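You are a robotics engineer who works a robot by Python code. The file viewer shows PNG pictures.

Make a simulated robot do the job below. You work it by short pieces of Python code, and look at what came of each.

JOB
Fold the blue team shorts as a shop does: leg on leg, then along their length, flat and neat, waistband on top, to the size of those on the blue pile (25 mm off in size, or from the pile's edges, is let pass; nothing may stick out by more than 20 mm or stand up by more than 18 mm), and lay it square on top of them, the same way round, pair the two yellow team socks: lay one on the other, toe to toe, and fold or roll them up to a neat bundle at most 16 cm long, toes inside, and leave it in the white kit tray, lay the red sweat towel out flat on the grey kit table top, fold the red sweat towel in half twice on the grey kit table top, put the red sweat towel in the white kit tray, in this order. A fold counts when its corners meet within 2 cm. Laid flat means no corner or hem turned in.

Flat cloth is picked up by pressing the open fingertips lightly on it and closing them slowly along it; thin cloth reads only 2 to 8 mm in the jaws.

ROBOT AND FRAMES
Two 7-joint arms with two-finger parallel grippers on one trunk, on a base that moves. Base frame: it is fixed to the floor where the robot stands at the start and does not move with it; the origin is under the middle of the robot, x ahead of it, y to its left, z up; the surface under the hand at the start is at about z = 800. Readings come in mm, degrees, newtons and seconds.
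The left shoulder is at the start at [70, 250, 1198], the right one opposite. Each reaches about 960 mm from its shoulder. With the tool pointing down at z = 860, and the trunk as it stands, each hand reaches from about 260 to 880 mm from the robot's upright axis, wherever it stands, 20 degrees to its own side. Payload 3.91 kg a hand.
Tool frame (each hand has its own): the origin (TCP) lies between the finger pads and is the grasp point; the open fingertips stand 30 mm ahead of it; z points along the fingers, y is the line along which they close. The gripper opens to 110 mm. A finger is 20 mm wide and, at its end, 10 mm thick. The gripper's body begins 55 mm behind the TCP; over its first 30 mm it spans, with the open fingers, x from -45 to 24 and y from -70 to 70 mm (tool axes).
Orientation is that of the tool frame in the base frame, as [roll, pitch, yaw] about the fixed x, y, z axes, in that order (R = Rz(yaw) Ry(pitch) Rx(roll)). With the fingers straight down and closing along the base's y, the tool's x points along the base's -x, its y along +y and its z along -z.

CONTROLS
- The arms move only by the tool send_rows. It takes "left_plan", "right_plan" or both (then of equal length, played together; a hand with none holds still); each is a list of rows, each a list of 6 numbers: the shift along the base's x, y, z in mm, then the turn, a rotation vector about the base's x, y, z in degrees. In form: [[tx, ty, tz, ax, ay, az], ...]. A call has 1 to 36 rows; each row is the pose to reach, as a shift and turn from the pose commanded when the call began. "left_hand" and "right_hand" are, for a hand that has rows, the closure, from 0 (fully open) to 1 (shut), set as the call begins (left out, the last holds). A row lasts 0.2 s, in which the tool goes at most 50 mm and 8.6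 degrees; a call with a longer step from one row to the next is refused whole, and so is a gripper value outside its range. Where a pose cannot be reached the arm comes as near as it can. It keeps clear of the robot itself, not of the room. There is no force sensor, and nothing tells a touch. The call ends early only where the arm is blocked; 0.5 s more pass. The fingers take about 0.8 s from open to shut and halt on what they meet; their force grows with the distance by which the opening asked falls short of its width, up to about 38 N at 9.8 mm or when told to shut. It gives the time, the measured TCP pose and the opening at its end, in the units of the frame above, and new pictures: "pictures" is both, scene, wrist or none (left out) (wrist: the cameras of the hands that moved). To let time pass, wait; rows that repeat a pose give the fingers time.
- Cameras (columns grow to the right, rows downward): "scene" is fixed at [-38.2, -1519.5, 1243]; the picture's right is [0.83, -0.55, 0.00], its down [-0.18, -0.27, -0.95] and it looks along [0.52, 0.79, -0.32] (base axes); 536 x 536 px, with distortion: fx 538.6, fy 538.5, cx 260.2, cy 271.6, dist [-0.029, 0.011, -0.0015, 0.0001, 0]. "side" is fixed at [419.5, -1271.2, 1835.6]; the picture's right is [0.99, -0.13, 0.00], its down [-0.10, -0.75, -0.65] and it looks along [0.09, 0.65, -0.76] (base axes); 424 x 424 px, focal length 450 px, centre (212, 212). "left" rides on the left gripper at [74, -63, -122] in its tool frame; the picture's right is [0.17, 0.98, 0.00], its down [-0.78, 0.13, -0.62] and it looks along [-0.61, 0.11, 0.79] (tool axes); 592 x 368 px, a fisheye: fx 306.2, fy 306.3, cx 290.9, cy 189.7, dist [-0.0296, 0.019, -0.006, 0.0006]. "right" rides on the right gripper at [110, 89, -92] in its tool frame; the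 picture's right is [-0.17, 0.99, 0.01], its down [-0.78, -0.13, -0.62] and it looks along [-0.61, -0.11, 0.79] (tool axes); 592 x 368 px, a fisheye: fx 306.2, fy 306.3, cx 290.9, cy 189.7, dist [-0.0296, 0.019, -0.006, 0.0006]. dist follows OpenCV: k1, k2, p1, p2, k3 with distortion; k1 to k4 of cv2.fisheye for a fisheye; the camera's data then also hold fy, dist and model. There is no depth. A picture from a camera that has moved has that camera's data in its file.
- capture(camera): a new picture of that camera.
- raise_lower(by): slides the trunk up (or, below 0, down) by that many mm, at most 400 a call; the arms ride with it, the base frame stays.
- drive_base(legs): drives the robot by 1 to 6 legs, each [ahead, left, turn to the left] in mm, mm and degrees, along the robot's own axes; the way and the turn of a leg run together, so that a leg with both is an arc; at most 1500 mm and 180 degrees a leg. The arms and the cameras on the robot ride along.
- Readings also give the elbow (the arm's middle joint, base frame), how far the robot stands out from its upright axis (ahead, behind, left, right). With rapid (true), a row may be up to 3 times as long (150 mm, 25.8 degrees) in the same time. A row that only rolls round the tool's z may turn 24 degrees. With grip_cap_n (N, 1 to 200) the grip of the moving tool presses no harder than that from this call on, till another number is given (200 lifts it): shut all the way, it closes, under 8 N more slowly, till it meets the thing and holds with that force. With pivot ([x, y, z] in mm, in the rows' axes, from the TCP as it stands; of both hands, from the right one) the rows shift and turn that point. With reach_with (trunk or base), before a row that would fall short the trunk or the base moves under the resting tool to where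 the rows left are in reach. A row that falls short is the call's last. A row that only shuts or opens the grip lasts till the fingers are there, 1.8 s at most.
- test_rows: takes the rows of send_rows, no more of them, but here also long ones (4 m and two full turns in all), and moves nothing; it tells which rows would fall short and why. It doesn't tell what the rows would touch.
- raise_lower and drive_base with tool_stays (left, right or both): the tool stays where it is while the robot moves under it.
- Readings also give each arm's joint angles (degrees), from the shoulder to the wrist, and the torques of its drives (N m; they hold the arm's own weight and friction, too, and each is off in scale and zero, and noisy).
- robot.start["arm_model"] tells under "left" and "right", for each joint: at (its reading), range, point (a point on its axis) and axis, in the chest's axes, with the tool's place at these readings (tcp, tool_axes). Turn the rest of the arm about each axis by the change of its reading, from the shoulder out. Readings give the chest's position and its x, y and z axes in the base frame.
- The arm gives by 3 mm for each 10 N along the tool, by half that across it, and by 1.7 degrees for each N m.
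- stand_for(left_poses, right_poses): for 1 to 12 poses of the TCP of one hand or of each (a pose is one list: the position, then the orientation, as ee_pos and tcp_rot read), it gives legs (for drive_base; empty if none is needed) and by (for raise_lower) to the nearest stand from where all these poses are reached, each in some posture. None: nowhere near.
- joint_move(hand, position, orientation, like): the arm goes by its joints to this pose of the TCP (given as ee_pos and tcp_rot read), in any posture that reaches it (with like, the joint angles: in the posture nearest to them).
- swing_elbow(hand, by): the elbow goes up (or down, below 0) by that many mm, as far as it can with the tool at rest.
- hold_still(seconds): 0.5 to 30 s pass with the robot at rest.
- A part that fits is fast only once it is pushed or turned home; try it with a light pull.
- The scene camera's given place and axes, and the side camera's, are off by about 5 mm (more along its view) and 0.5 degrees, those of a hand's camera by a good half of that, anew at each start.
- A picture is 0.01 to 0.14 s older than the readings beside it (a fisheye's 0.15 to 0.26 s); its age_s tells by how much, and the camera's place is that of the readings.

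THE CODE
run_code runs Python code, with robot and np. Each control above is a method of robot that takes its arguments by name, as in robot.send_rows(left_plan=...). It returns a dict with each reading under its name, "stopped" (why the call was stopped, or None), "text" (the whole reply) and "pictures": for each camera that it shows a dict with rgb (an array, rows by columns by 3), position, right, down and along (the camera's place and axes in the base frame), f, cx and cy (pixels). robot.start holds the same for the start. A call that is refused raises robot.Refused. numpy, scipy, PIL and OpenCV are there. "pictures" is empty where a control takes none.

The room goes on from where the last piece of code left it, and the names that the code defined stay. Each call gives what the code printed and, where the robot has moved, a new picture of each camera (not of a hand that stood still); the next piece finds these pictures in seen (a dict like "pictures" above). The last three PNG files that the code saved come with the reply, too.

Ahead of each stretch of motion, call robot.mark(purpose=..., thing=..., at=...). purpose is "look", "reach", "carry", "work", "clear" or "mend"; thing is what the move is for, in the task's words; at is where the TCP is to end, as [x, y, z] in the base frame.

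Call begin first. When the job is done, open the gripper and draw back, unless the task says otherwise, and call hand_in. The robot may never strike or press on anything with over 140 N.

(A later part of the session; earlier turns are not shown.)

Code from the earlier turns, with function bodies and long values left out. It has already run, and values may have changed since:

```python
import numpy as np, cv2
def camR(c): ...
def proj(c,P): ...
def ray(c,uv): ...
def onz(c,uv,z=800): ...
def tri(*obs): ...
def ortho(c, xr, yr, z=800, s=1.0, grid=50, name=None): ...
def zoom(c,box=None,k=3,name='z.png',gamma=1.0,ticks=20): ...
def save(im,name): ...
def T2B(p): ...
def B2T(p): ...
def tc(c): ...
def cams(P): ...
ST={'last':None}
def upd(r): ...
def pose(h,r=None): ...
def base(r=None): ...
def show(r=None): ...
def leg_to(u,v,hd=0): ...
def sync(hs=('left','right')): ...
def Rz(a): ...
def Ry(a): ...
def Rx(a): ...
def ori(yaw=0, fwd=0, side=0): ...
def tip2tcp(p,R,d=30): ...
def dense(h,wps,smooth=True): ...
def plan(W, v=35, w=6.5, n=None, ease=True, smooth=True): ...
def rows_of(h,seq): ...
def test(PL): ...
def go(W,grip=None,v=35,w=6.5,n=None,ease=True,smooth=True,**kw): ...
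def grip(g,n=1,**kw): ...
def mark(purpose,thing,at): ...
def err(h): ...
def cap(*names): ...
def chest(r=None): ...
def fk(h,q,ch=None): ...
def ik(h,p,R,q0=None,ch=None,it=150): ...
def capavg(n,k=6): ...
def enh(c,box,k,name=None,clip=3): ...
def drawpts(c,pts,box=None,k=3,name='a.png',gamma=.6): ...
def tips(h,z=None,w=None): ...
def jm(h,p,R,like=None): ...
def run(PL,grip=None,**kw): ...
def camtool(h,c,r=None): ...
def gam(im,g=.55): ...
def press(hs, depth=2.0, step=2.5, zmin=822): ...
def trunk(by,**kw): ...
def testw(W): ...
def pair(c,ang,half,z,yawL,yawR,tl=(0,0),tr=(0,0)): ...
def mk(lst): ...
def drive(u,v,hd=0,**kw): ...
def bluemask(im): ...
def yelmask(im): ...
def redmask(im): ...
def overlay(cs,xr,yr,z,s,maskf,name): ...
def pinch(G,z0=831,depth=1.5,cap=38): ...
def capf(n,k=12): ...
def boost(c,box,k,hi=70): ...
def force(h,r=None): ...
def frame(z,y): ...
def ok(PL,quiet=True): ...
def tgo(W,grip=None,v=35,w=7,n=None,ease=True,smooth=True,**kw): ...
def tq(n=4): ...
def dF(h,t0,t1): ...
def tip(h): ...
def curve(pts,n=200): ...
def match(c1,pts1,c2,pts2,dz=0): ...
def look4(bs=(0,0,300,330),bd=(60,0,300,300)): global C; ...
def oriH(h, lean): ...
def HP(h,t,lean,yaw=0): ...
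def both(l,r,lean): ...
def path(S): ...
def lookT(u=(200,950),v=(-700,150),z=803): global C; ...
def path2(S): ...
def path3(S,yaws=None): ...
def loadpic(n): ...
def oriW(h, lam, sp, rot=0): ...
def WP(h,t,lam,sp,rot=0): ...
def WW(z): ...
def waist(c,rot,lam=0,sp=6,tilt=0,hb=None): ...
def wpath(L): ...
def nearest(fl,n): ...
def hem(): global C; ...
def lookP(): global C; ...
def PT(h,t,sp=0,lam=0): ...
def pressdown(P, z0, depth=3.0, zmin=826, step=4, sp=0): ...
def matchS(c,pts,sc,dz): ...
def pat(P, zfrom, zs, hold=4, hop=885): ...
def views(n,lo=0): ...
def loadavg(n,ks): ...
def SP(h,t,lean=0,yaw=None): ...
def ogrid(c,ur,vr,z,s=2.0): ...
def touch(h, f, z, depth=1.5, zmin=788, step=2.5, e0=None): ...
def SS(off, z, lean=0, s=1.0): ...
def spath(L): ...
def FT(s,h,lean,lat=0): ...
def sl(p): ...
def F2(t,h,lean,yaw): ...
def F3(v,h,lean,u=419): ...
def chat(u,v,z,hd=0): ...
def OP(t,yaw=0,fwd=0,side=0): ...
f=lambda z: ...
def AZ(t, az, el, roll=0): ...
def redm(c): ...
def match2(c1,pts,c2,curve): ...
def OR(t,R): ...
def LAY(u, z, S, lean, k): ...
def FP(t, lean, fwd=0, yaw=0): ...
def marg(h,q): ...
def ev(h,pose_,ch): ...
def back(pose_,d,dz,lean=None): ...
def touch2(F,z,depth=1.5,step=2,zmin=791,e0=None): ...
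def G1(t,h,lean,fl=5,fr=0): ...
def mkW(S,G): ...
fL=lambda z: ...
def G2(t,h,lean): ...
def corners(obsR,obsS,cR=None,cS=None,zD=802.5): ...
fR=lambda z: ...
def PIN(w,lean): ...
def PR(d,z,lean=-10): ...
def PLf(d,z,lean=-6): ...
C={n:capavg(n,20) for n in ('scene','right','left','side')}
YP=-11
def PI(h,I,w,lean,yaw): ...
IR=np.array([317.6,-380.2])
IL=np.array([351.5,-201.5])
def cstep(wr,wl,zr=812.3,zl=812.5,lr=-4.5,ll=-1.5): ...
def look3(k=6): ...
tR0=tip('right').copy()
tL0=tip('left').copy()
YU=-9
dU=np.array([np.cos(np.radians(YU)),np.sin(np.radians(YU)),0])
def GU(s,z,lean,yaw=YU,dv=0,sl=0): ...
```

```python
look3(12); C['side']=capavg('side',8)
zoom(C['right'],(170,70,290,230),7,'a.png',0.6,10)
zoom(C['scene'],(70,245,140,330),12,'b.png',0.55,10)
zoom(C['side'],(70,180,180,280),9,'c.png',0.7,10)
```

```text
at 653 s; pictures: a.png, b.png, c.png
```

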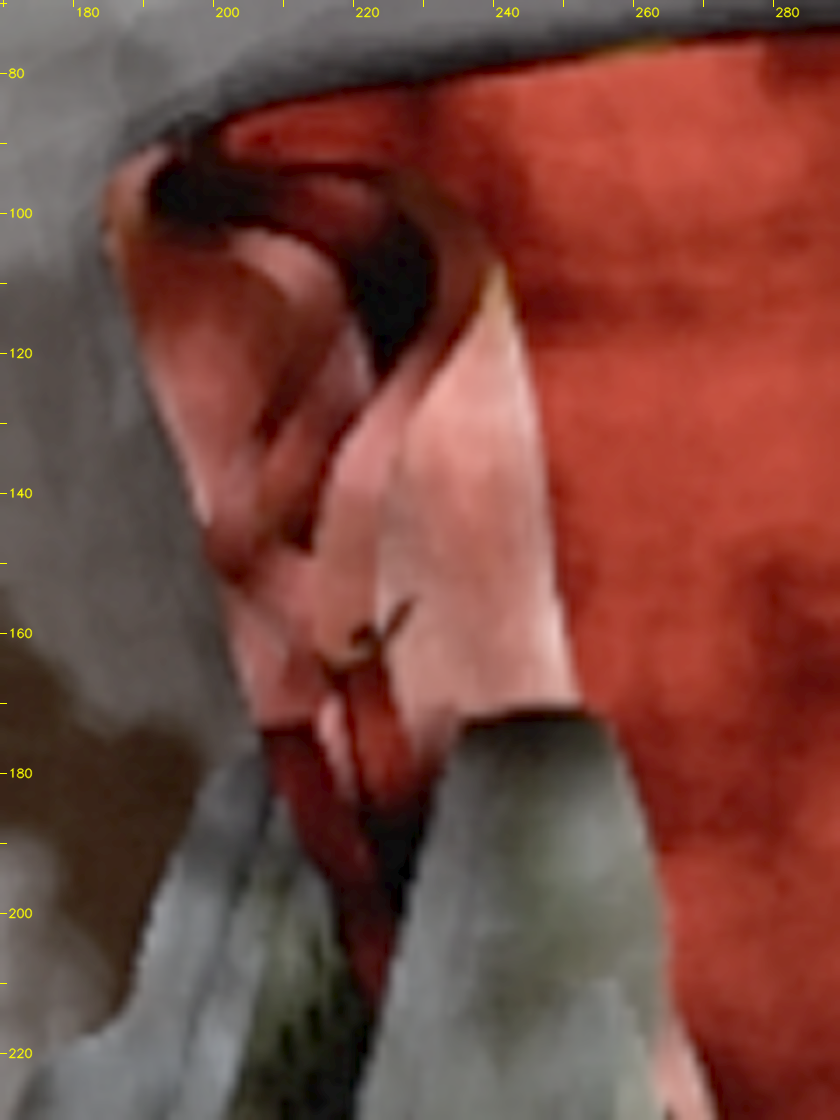

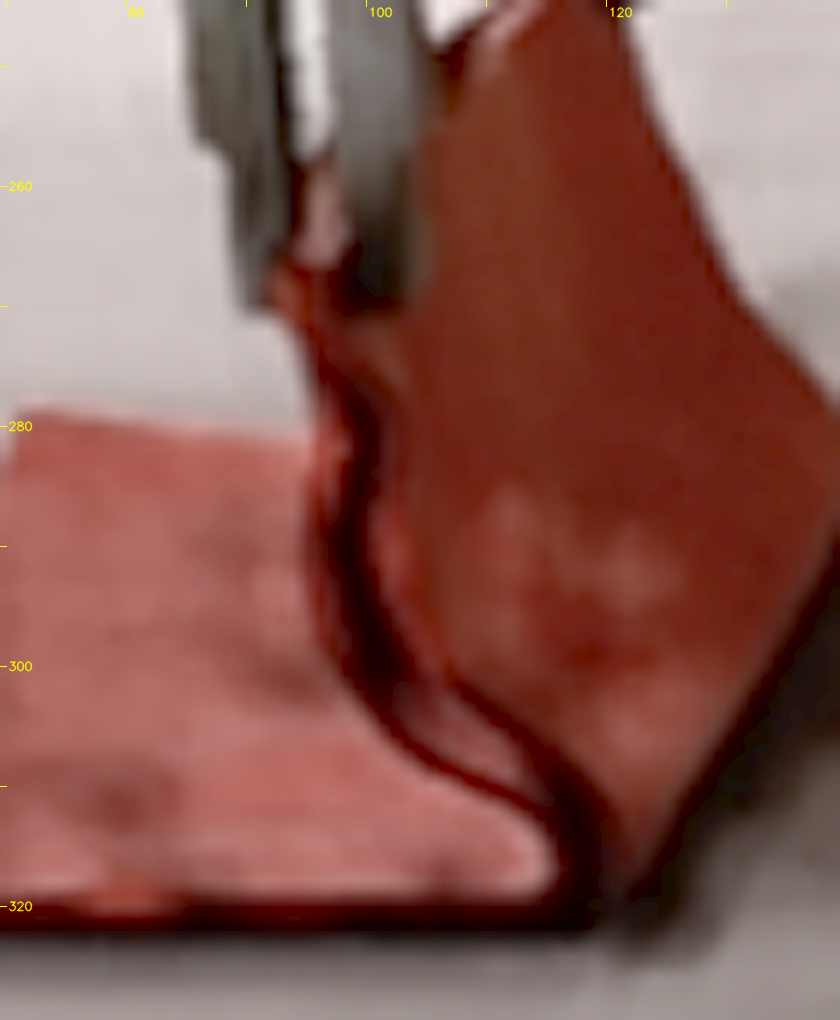

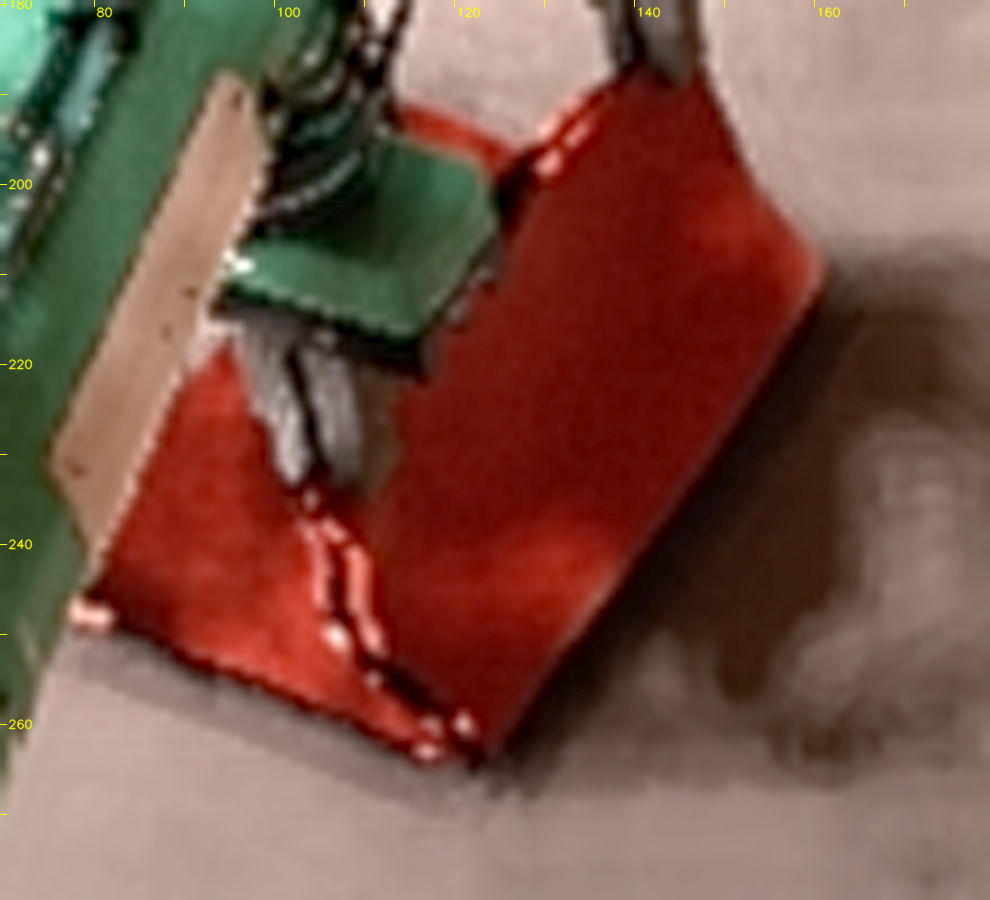

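```python
M0=(tip('left')+tip('right'))/2; HW=np.linalg.norm((tip('left')-tip('right'))[:2])/2; print(M0,HW)
def GH(u,z,lean,yaw=0,v=-305,tw=None,hw=None):
    n=np.array([-np.sin(np.radians(yaw)),np.cos(np.radians(yaw)),0]); m=np.array([u,v,z],float); hw=hw or HW
    tw=yaw if tw is None else tw
    return SP('left',m+n*hw,lean,tw),SP('right',m-n*hw,lean,tw)
mark('mend','red sweat towel',[432,-396,1086])
tgo(mkW([(424,960,0,-8,-305,-7),(427,1015,0,-3,-305,-3,HW+1),(432,1056,0,0,-305,0,HW+2)],GH),v=22)
show()
look3(8); C['side']=capavg('side',6)
zoom(C['right'],(140,20,420,320),3,'a.png',0.6,20)
zoom(C['scene'],(40,170,190,340),6,'b.png',0.55,10)
zoom(C['side'],(70,140,190,280),7,'c.png',0.7,10)
```

```text
[ 424.5 -304.9  905. ] 90.94264960094347
t 655.5 stopped None base [ -11.6 -356.4    0.2] chest z 1251.6
  left p [ 432.  -212.2 1085.3] z [-0.0, -0.01, -1.0] y [1.0, -0.01, 0.0] w 5.9 q [81.0, 42.0, -75.0, 127.0, 90.0, -101.0, -6.0] elb [368.0, 147.0, 1207.0]
  right p [ 431.9 -397.8 1084.5] z [-0.0, -0.0, -1.0] y [-1.0, -0.0, 0.0] w 6.6 q [88.0, 26.0, -84.0, 120.0, 91.0, -96.0, 3.0] elb [431.0, -766.0, 1239.0]
at 656 s; pictures: scene, right, left, side, a.png, b.png, c.png
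```

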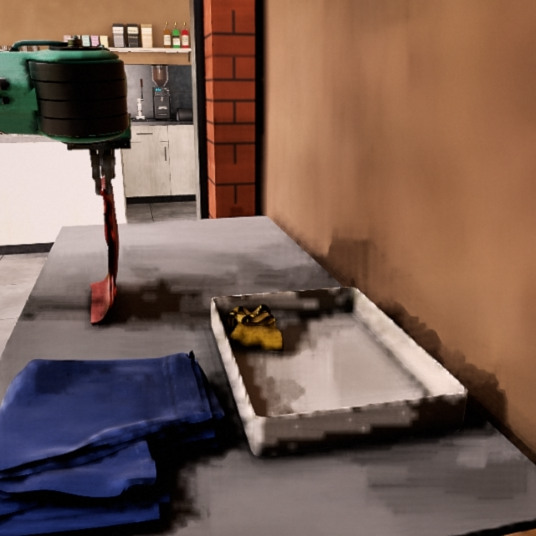

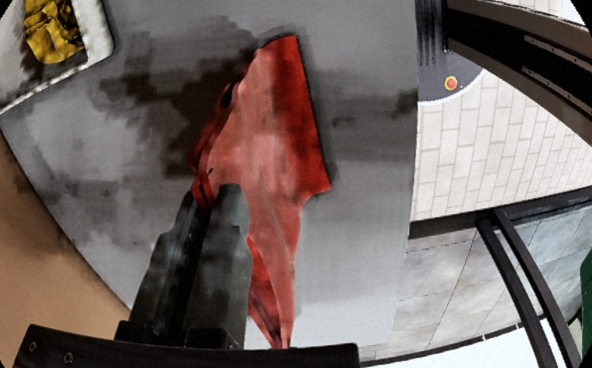

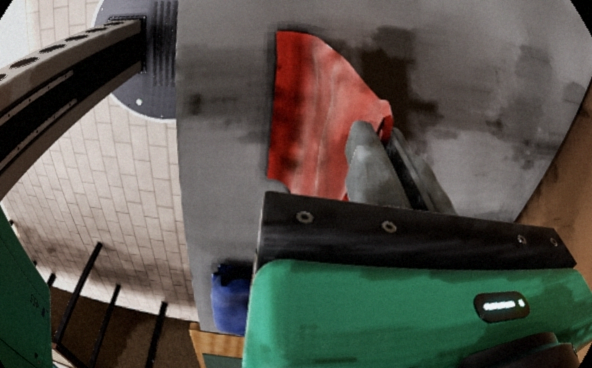

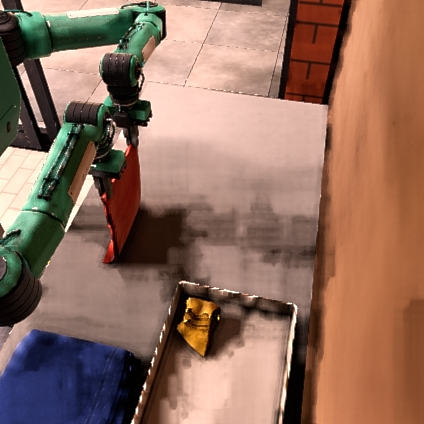

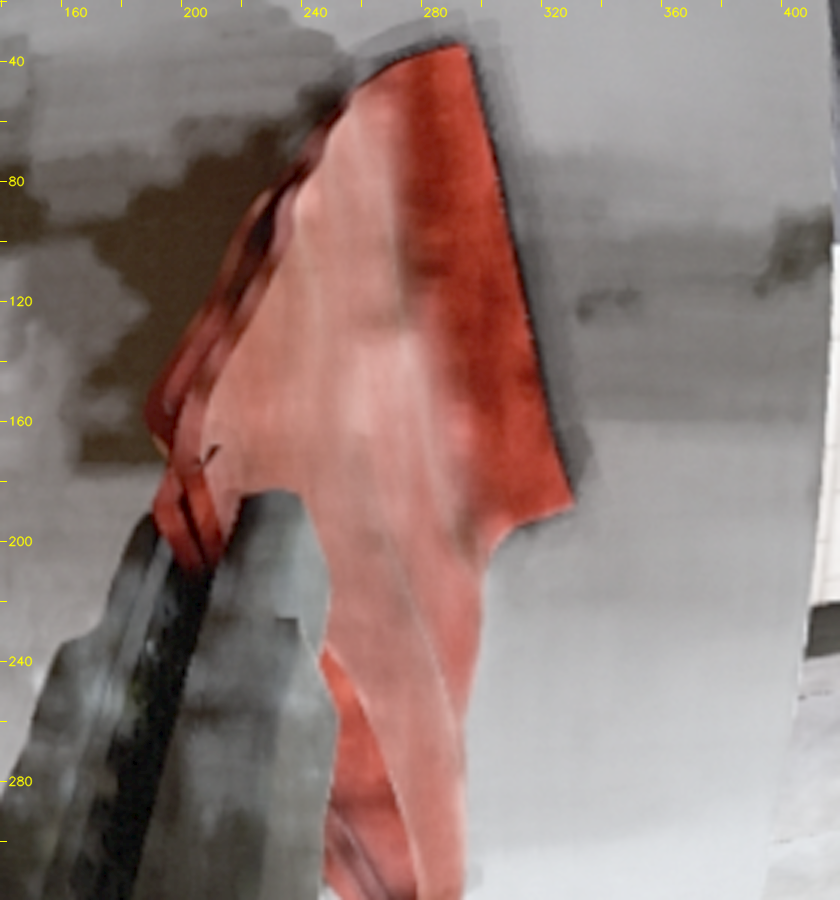

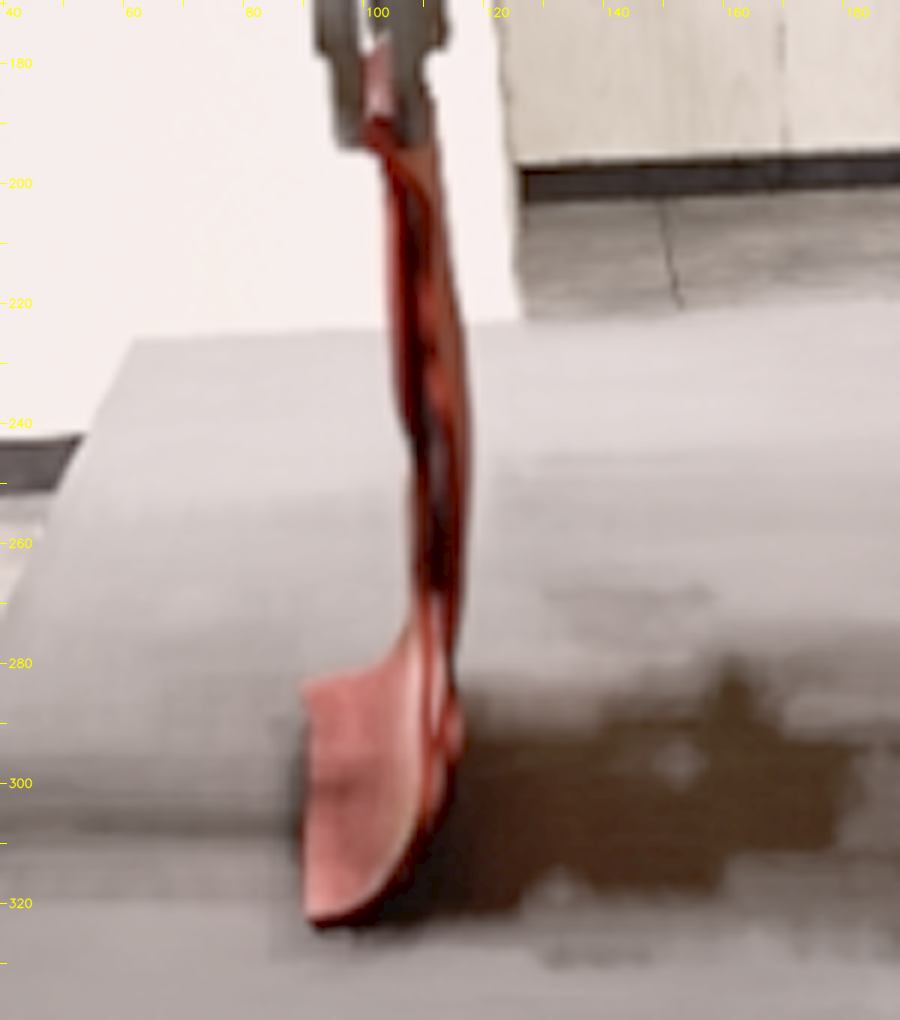

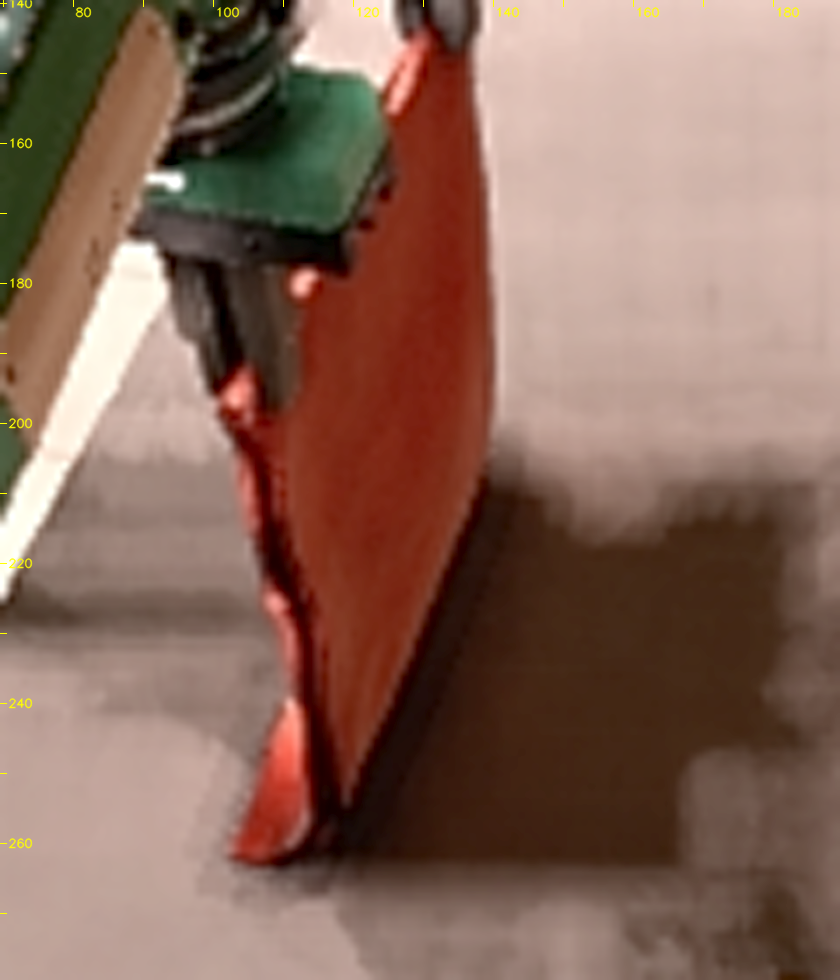

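```python
for c,uv in (('right',(295,34)),('right',(331,188)),('left',(276,31)),('left',(268,177))): print(c,np.ravel(onz(C[c],uv,805)).round(1))
mark('mend','red sweat towel',[528,-398,962])
tgo(mkW([(478,995,0,0,-305,0,HW+2),(528,932,-3,0,-305,0,HW+2)],GH),v=20)
show()
look3(8); C['side']=capavg('side',6)
zoom(C['right'],(140,20,460,320),3,'a.png',0.6,20)
zoom(C['scene'],(60,220,200,340),8,'b.png',0.55,10)
zoom(C['side'],(85,170,195,280),8,'c.png',0.7,10)
```

```text
right [ 386.4 -433.8  805. ]
right [ 370.1 -203.   805. ]
left [ 368.9 -199.1  805. ]
left [ 389.8 -428.7  805. ]
t 658.8 stopped None base [ -11.6 -356.4    0.2] chest z 1251.4
  left p [ 526.  -212.   960.1] z [0.05, -0.0, -1.0] y [1.0, -0.01, 0.05] w 5.9 q [72.0, 39.0, -83.0, 110.0, 73.0, -90.0, -20.0] elb [370.0, 129.0, 1154.0]
  right p [ 526.5 -398.3  960.1] z [0.05, -0.0, -1.0] y [-1.0, -0.01, -0.05] w 6.6 q [79.0, 25.0, -92.0, 104.0, 76.0, -86.0, -10.0] elb [428.0, -759.0, 1180.0]
at 659 s; pictures: scene, right, left, side, a.png, b.png, c.png
```

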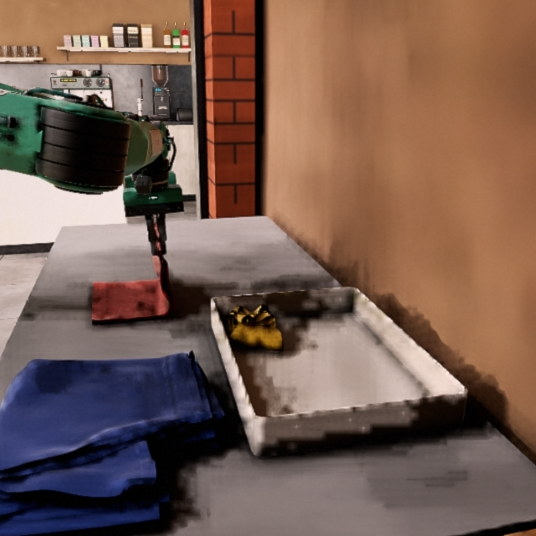

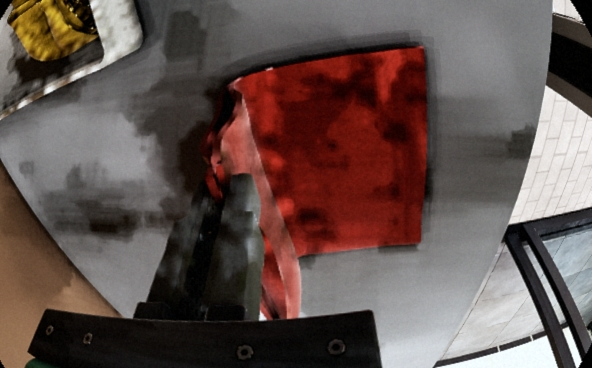

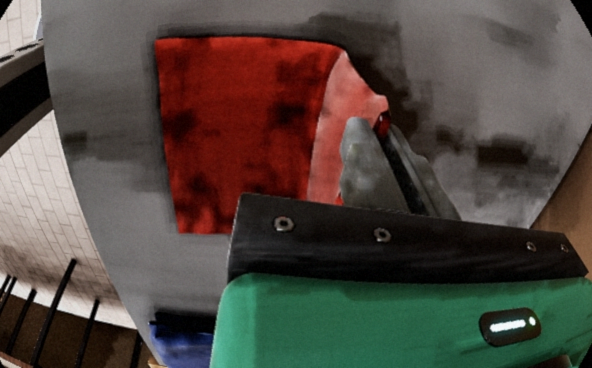

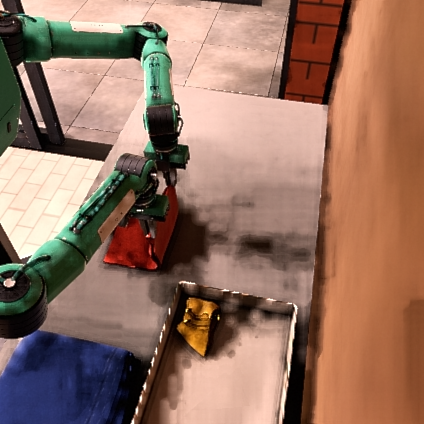

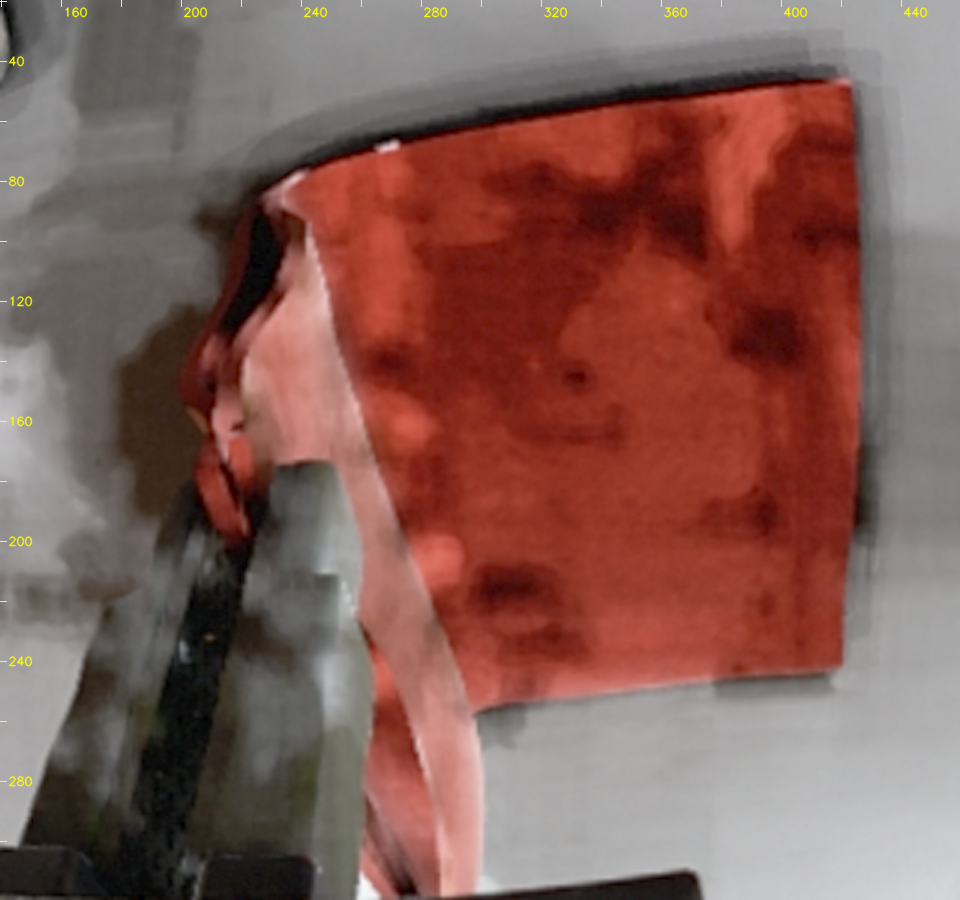

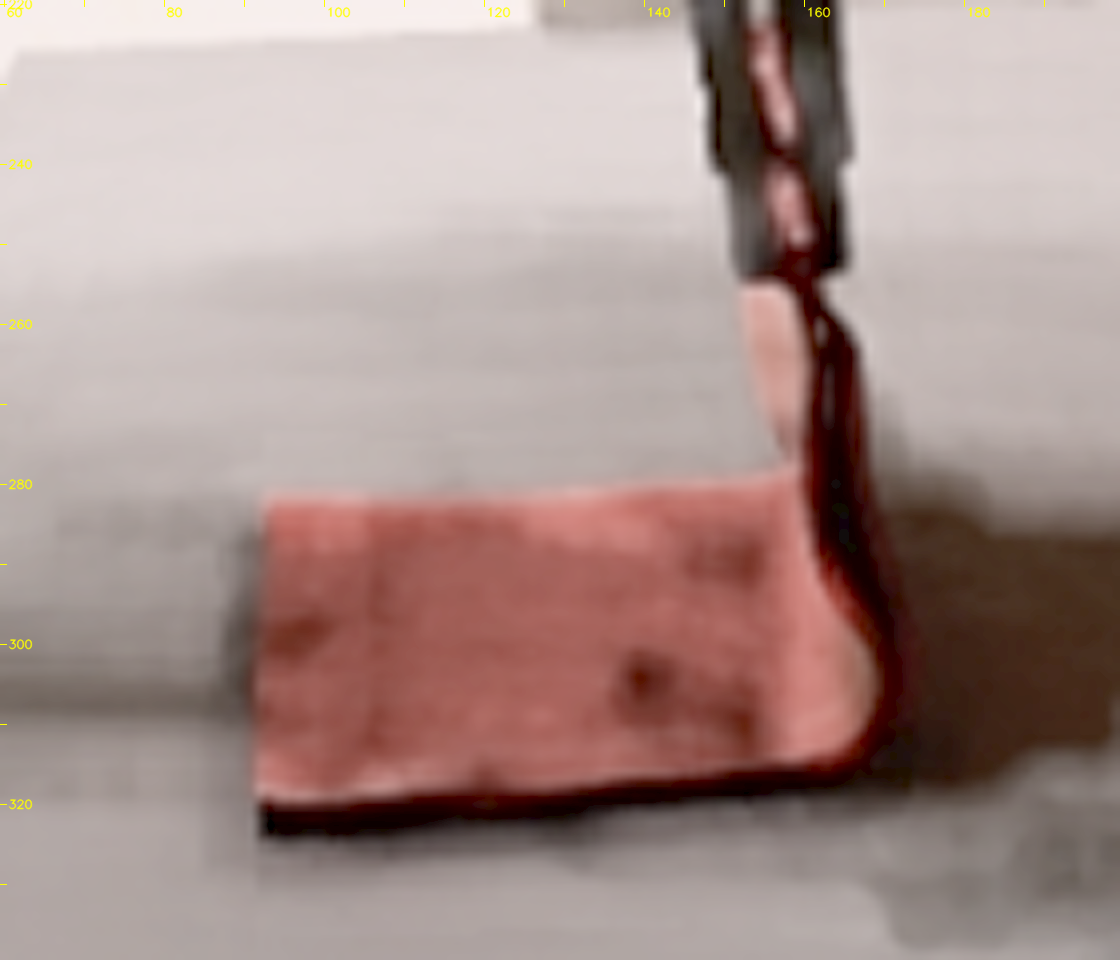

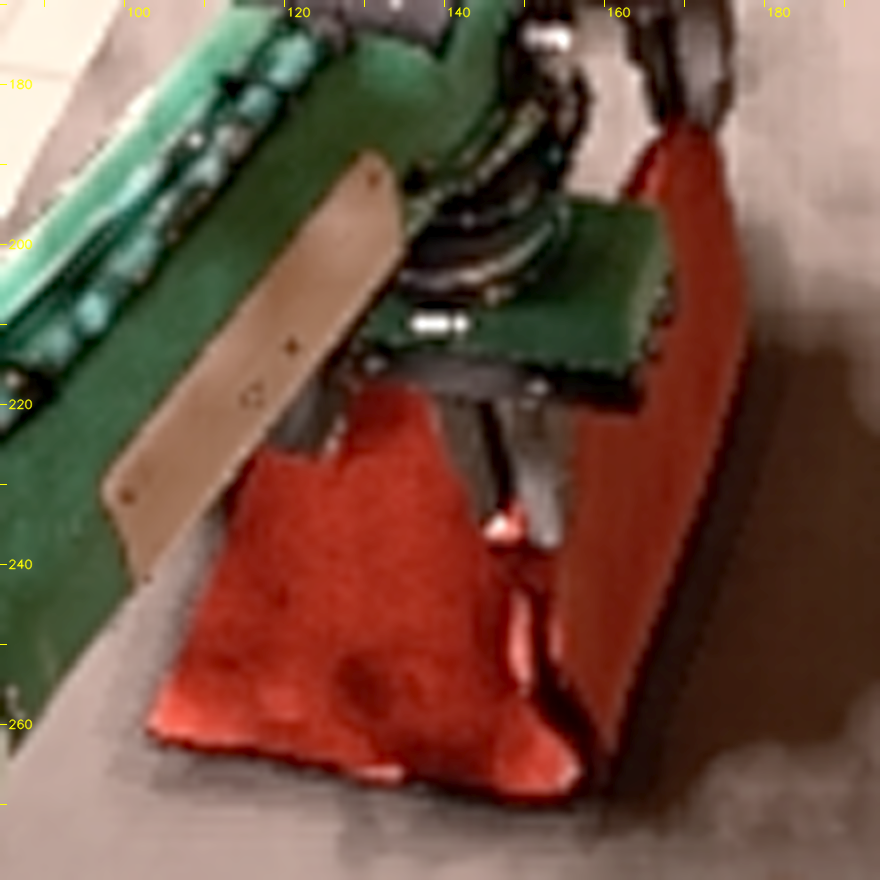

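```python
look3(16)
zoom(C['scene'],(80,305,115,332),26,'a.png',0.5,5)
zoom(C['right'],(385,30,445,75),16,'b.png',0.6,5)
zoom(C['scene'],(140,215,180,275),16,'c.png',0.5,5)
for c,uv in (('right',(423,47)),('right',(420,242)),('left',(156,40)),('left',(179,232)),('right',(262,72)),('left',(320,43))): print(c,np.ravel(onz(C[c],uv,805)).round(1))
```

```text
right [ 387.9 -433.4  805. ]
right [ 373.8 -197.6  805. ]
left [ 372.7 -197.8  805. ]
left [ 386.5 -435.6  805. ]
right [ 523.6 -425.1  805. ]
left [ 516.5 -186.8  805. ]
at 659 s; pictures: a.png, b.png, c.png
```

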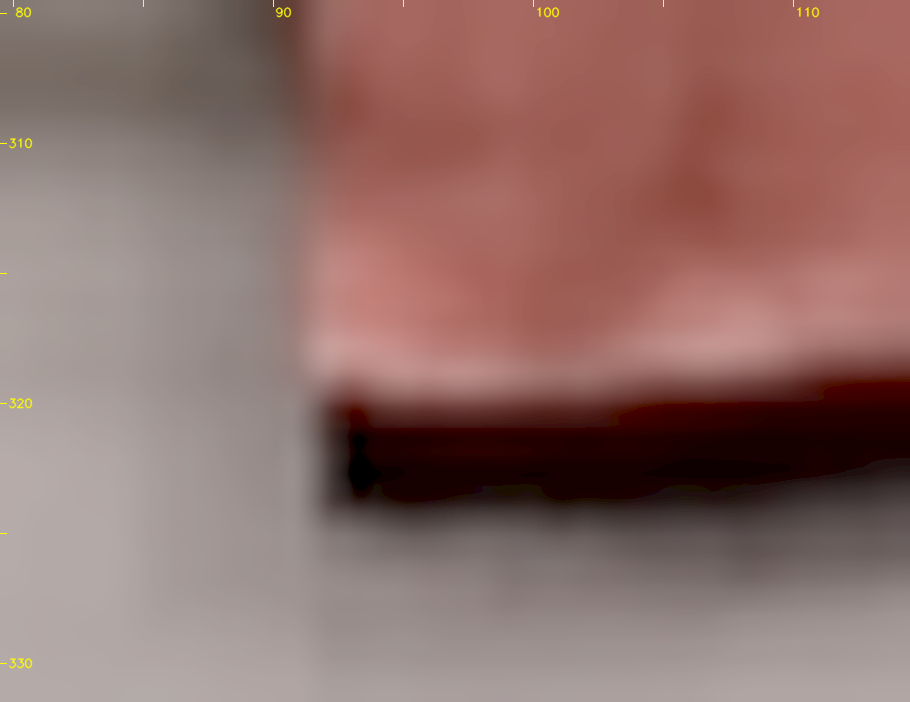

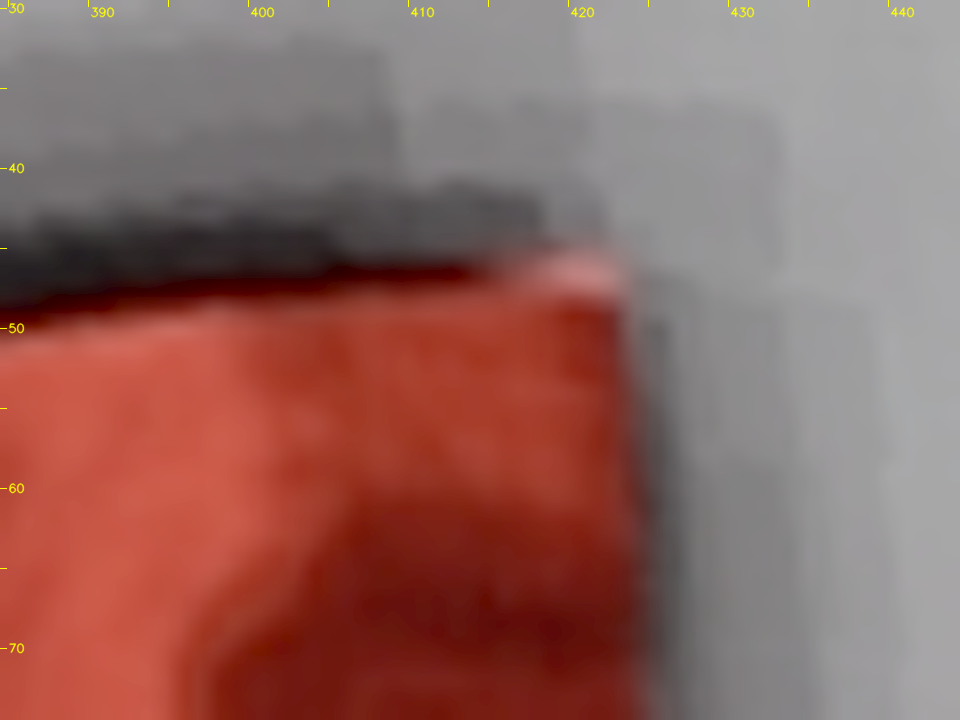

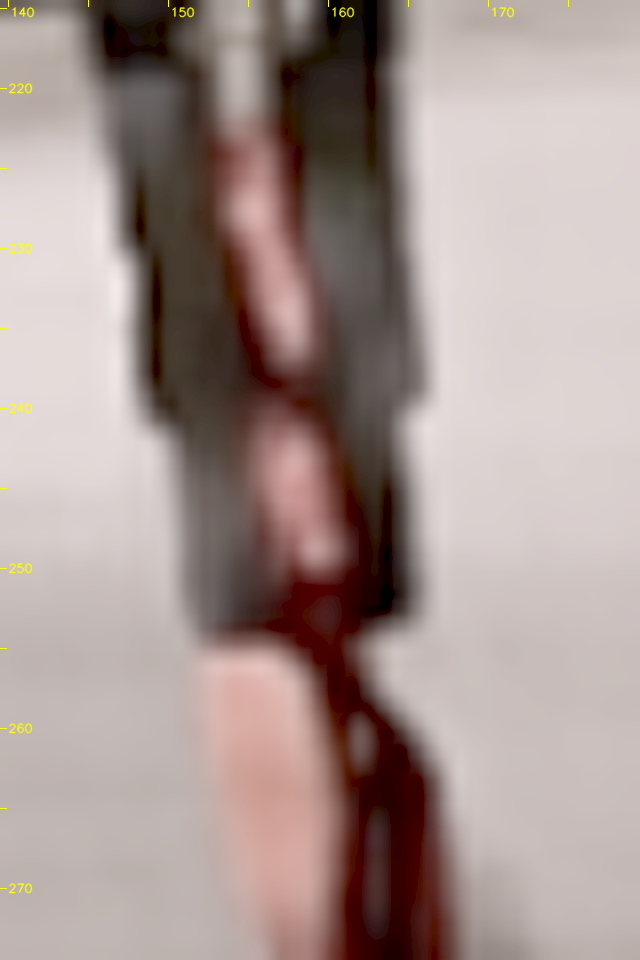

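```python
W=mkW([(530,990,-22,0,-305,0,HW+2),(536,1045,-42,0,-305,0,HW+2),(542,1080,-56,0,-305,0,HW+2)],GH)
PL=plan(W,22,6); print(ok(PL))
for h in ('left','right'): print(ik(h,*W[h][-1],np.array(ST['last'][h+'_joint angles']),chat(-11.6,-356.4,1251))[:3])
mark('mend','red sweat towel',[517,-398,1097])
if ok(PL):
    run(PL); show()
    look3(12); C['side']=capavg('side',6)
    zoom(C['right'],None,2,'a.png',0.6,50)
    zoom(C['scene'],(120,160,220,340),6,'b.png',0.55,10)
    zoom(C['scene'],(155,285,205,330),20,'c.png',0.5,5)
```

```text
True
(array([ 86.8,  43.6, -96.3, 135.9,  26.5, -89.9,   5. ]), np.float64(5.084229945850415e-13), np.float64(1.1728720097359297e-14))
(array([  99.8,   23.6, -108.3,  128.5,   34.7,  -91.4,   21.6]), np.float64(2.604892696897332e-13), np.float64(2.3208277449585714e-14))
t 661.4 stopped None base [ -11.6 -356.4    0.2] chest z 1256.4
  left p [ 517.2 -212.7 1096.1] z [0.83, -0.0, -0.56] y [0.56, -0.0, 0.83] w 5.9 q [76.0, 44.0, -86.0, 138.0, 23.0, -94.0, -1.0] elb [354.0, 158.0, 1187.0]
  right p [ 517.1 -397.7 1094.9] z [0.83, -0.0, -0.56] y [-0.56, -0.01, -0.83] w 6.6 q [90.0, 25.0, -99.0, 130.0, 30.0, -99.0, 14.0] elb [435.0, -757.0, 1251.0]
at 663 s; pictures: scene, right, left, side, a.png, b.png, c.png
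```

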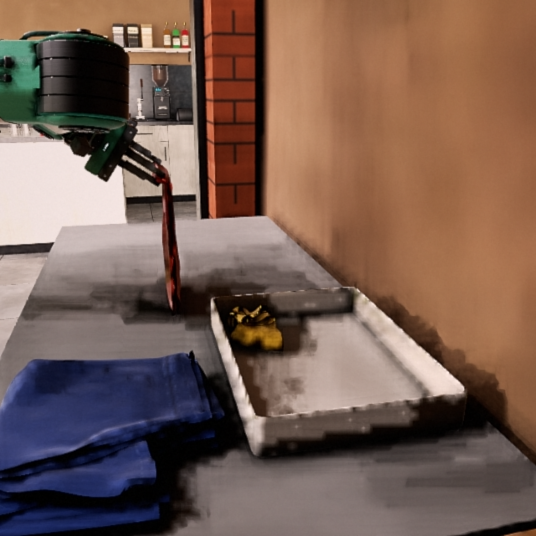

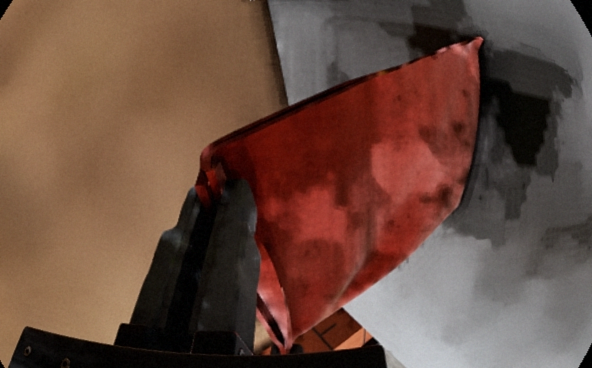

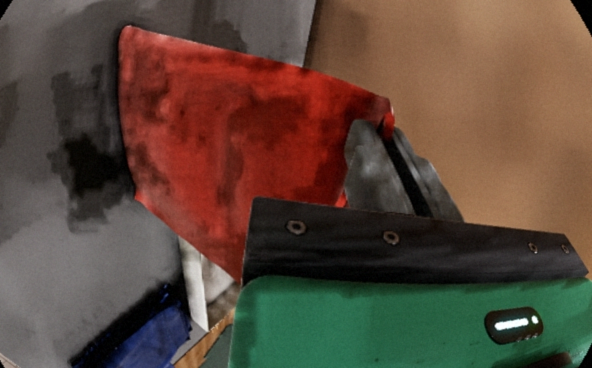

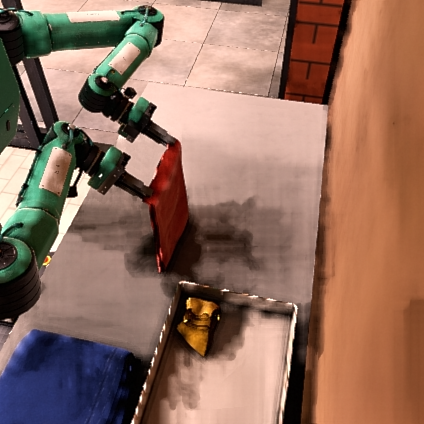

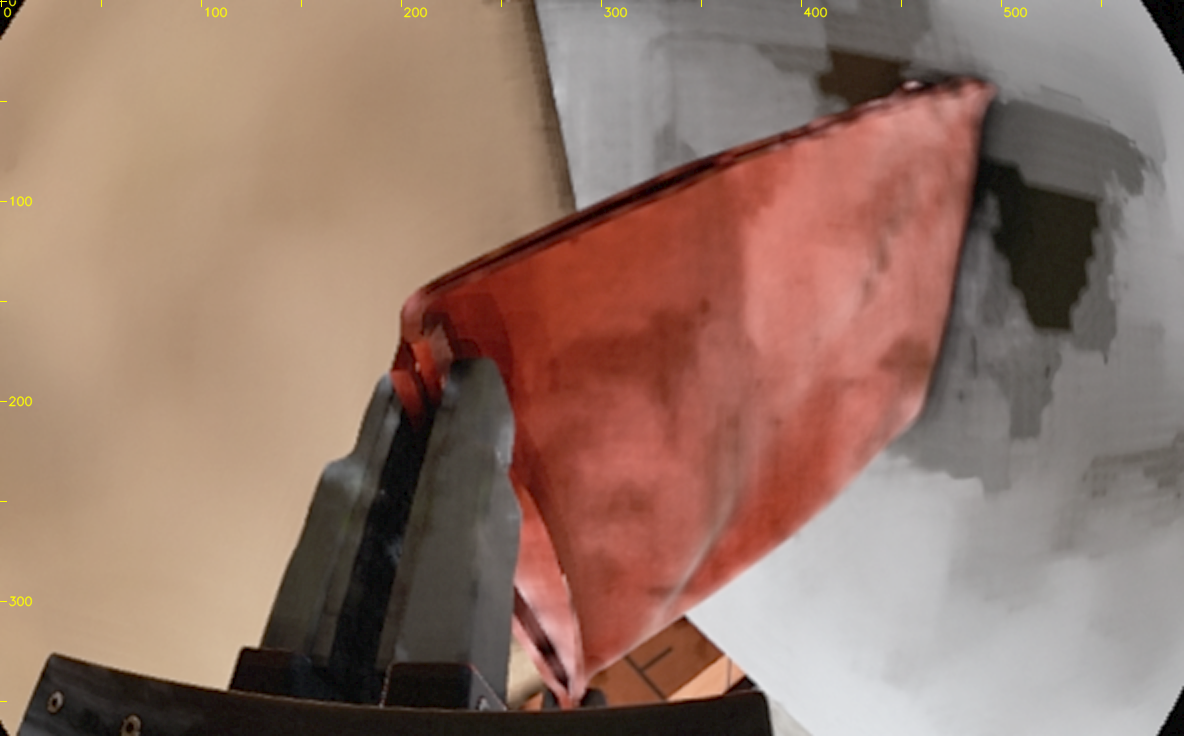

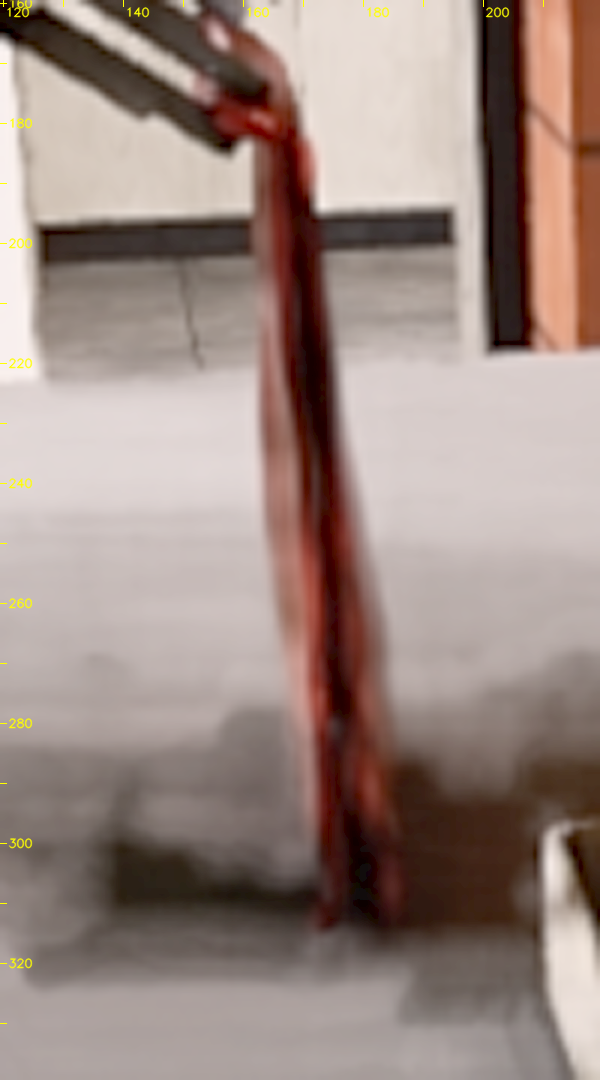

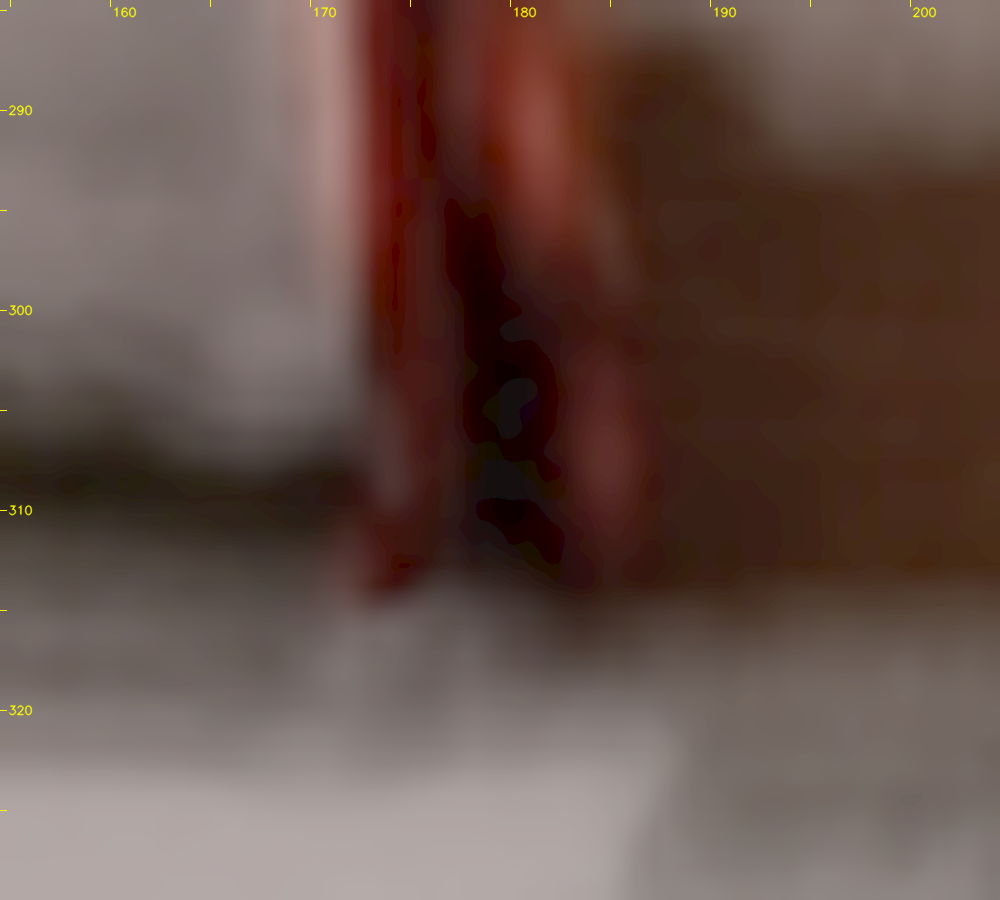

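```python
mark('mend','red sweat towel',[575,-398,1050])
tgo(mkW([(562,1069,-56,0,-305,0,HW+2),(584,1054,-56,0,-305,0,HW+2),(602,1030,-56,0,-305,0,HW+2)],GH),v=12)
show()
look3(12)
zoom(C['right'],None,2,'a.png',0.6,50)
zoom(C['scene'],(140,180,240,340),6,'b.png',0.55,10)
zoom(C['scene'],(155,285,215,330),18,'c.png',0.5,5)
```

```text
t 664.8 stopped None base [ -11.6 -356.4    0.2] chest z 1256.5
  left p [ 577.1 -212.3 1045.5] z [0.83, -0.0, -0.56] y [0.56, -0.0, 0.83] w 5.9 q [72.0, 43.0, -88.0, 127.0, 18.0, -84.0, -3.0] elb [353.0, 153.0, 1165.0]
  right p [ 577.  -398.3 1044.5] z [0.83, -0.0, -0.56] y [-0.56, -0.01, -0.83] w 6.6 q [86.0, 25.0, -103.0, 120.0, 24.0, -89.0, 12.0] elb [432.0, -761.0, 1228.0]
at 665 s; pictures: scene, right, left, side, a.png, b.png, c.png
```

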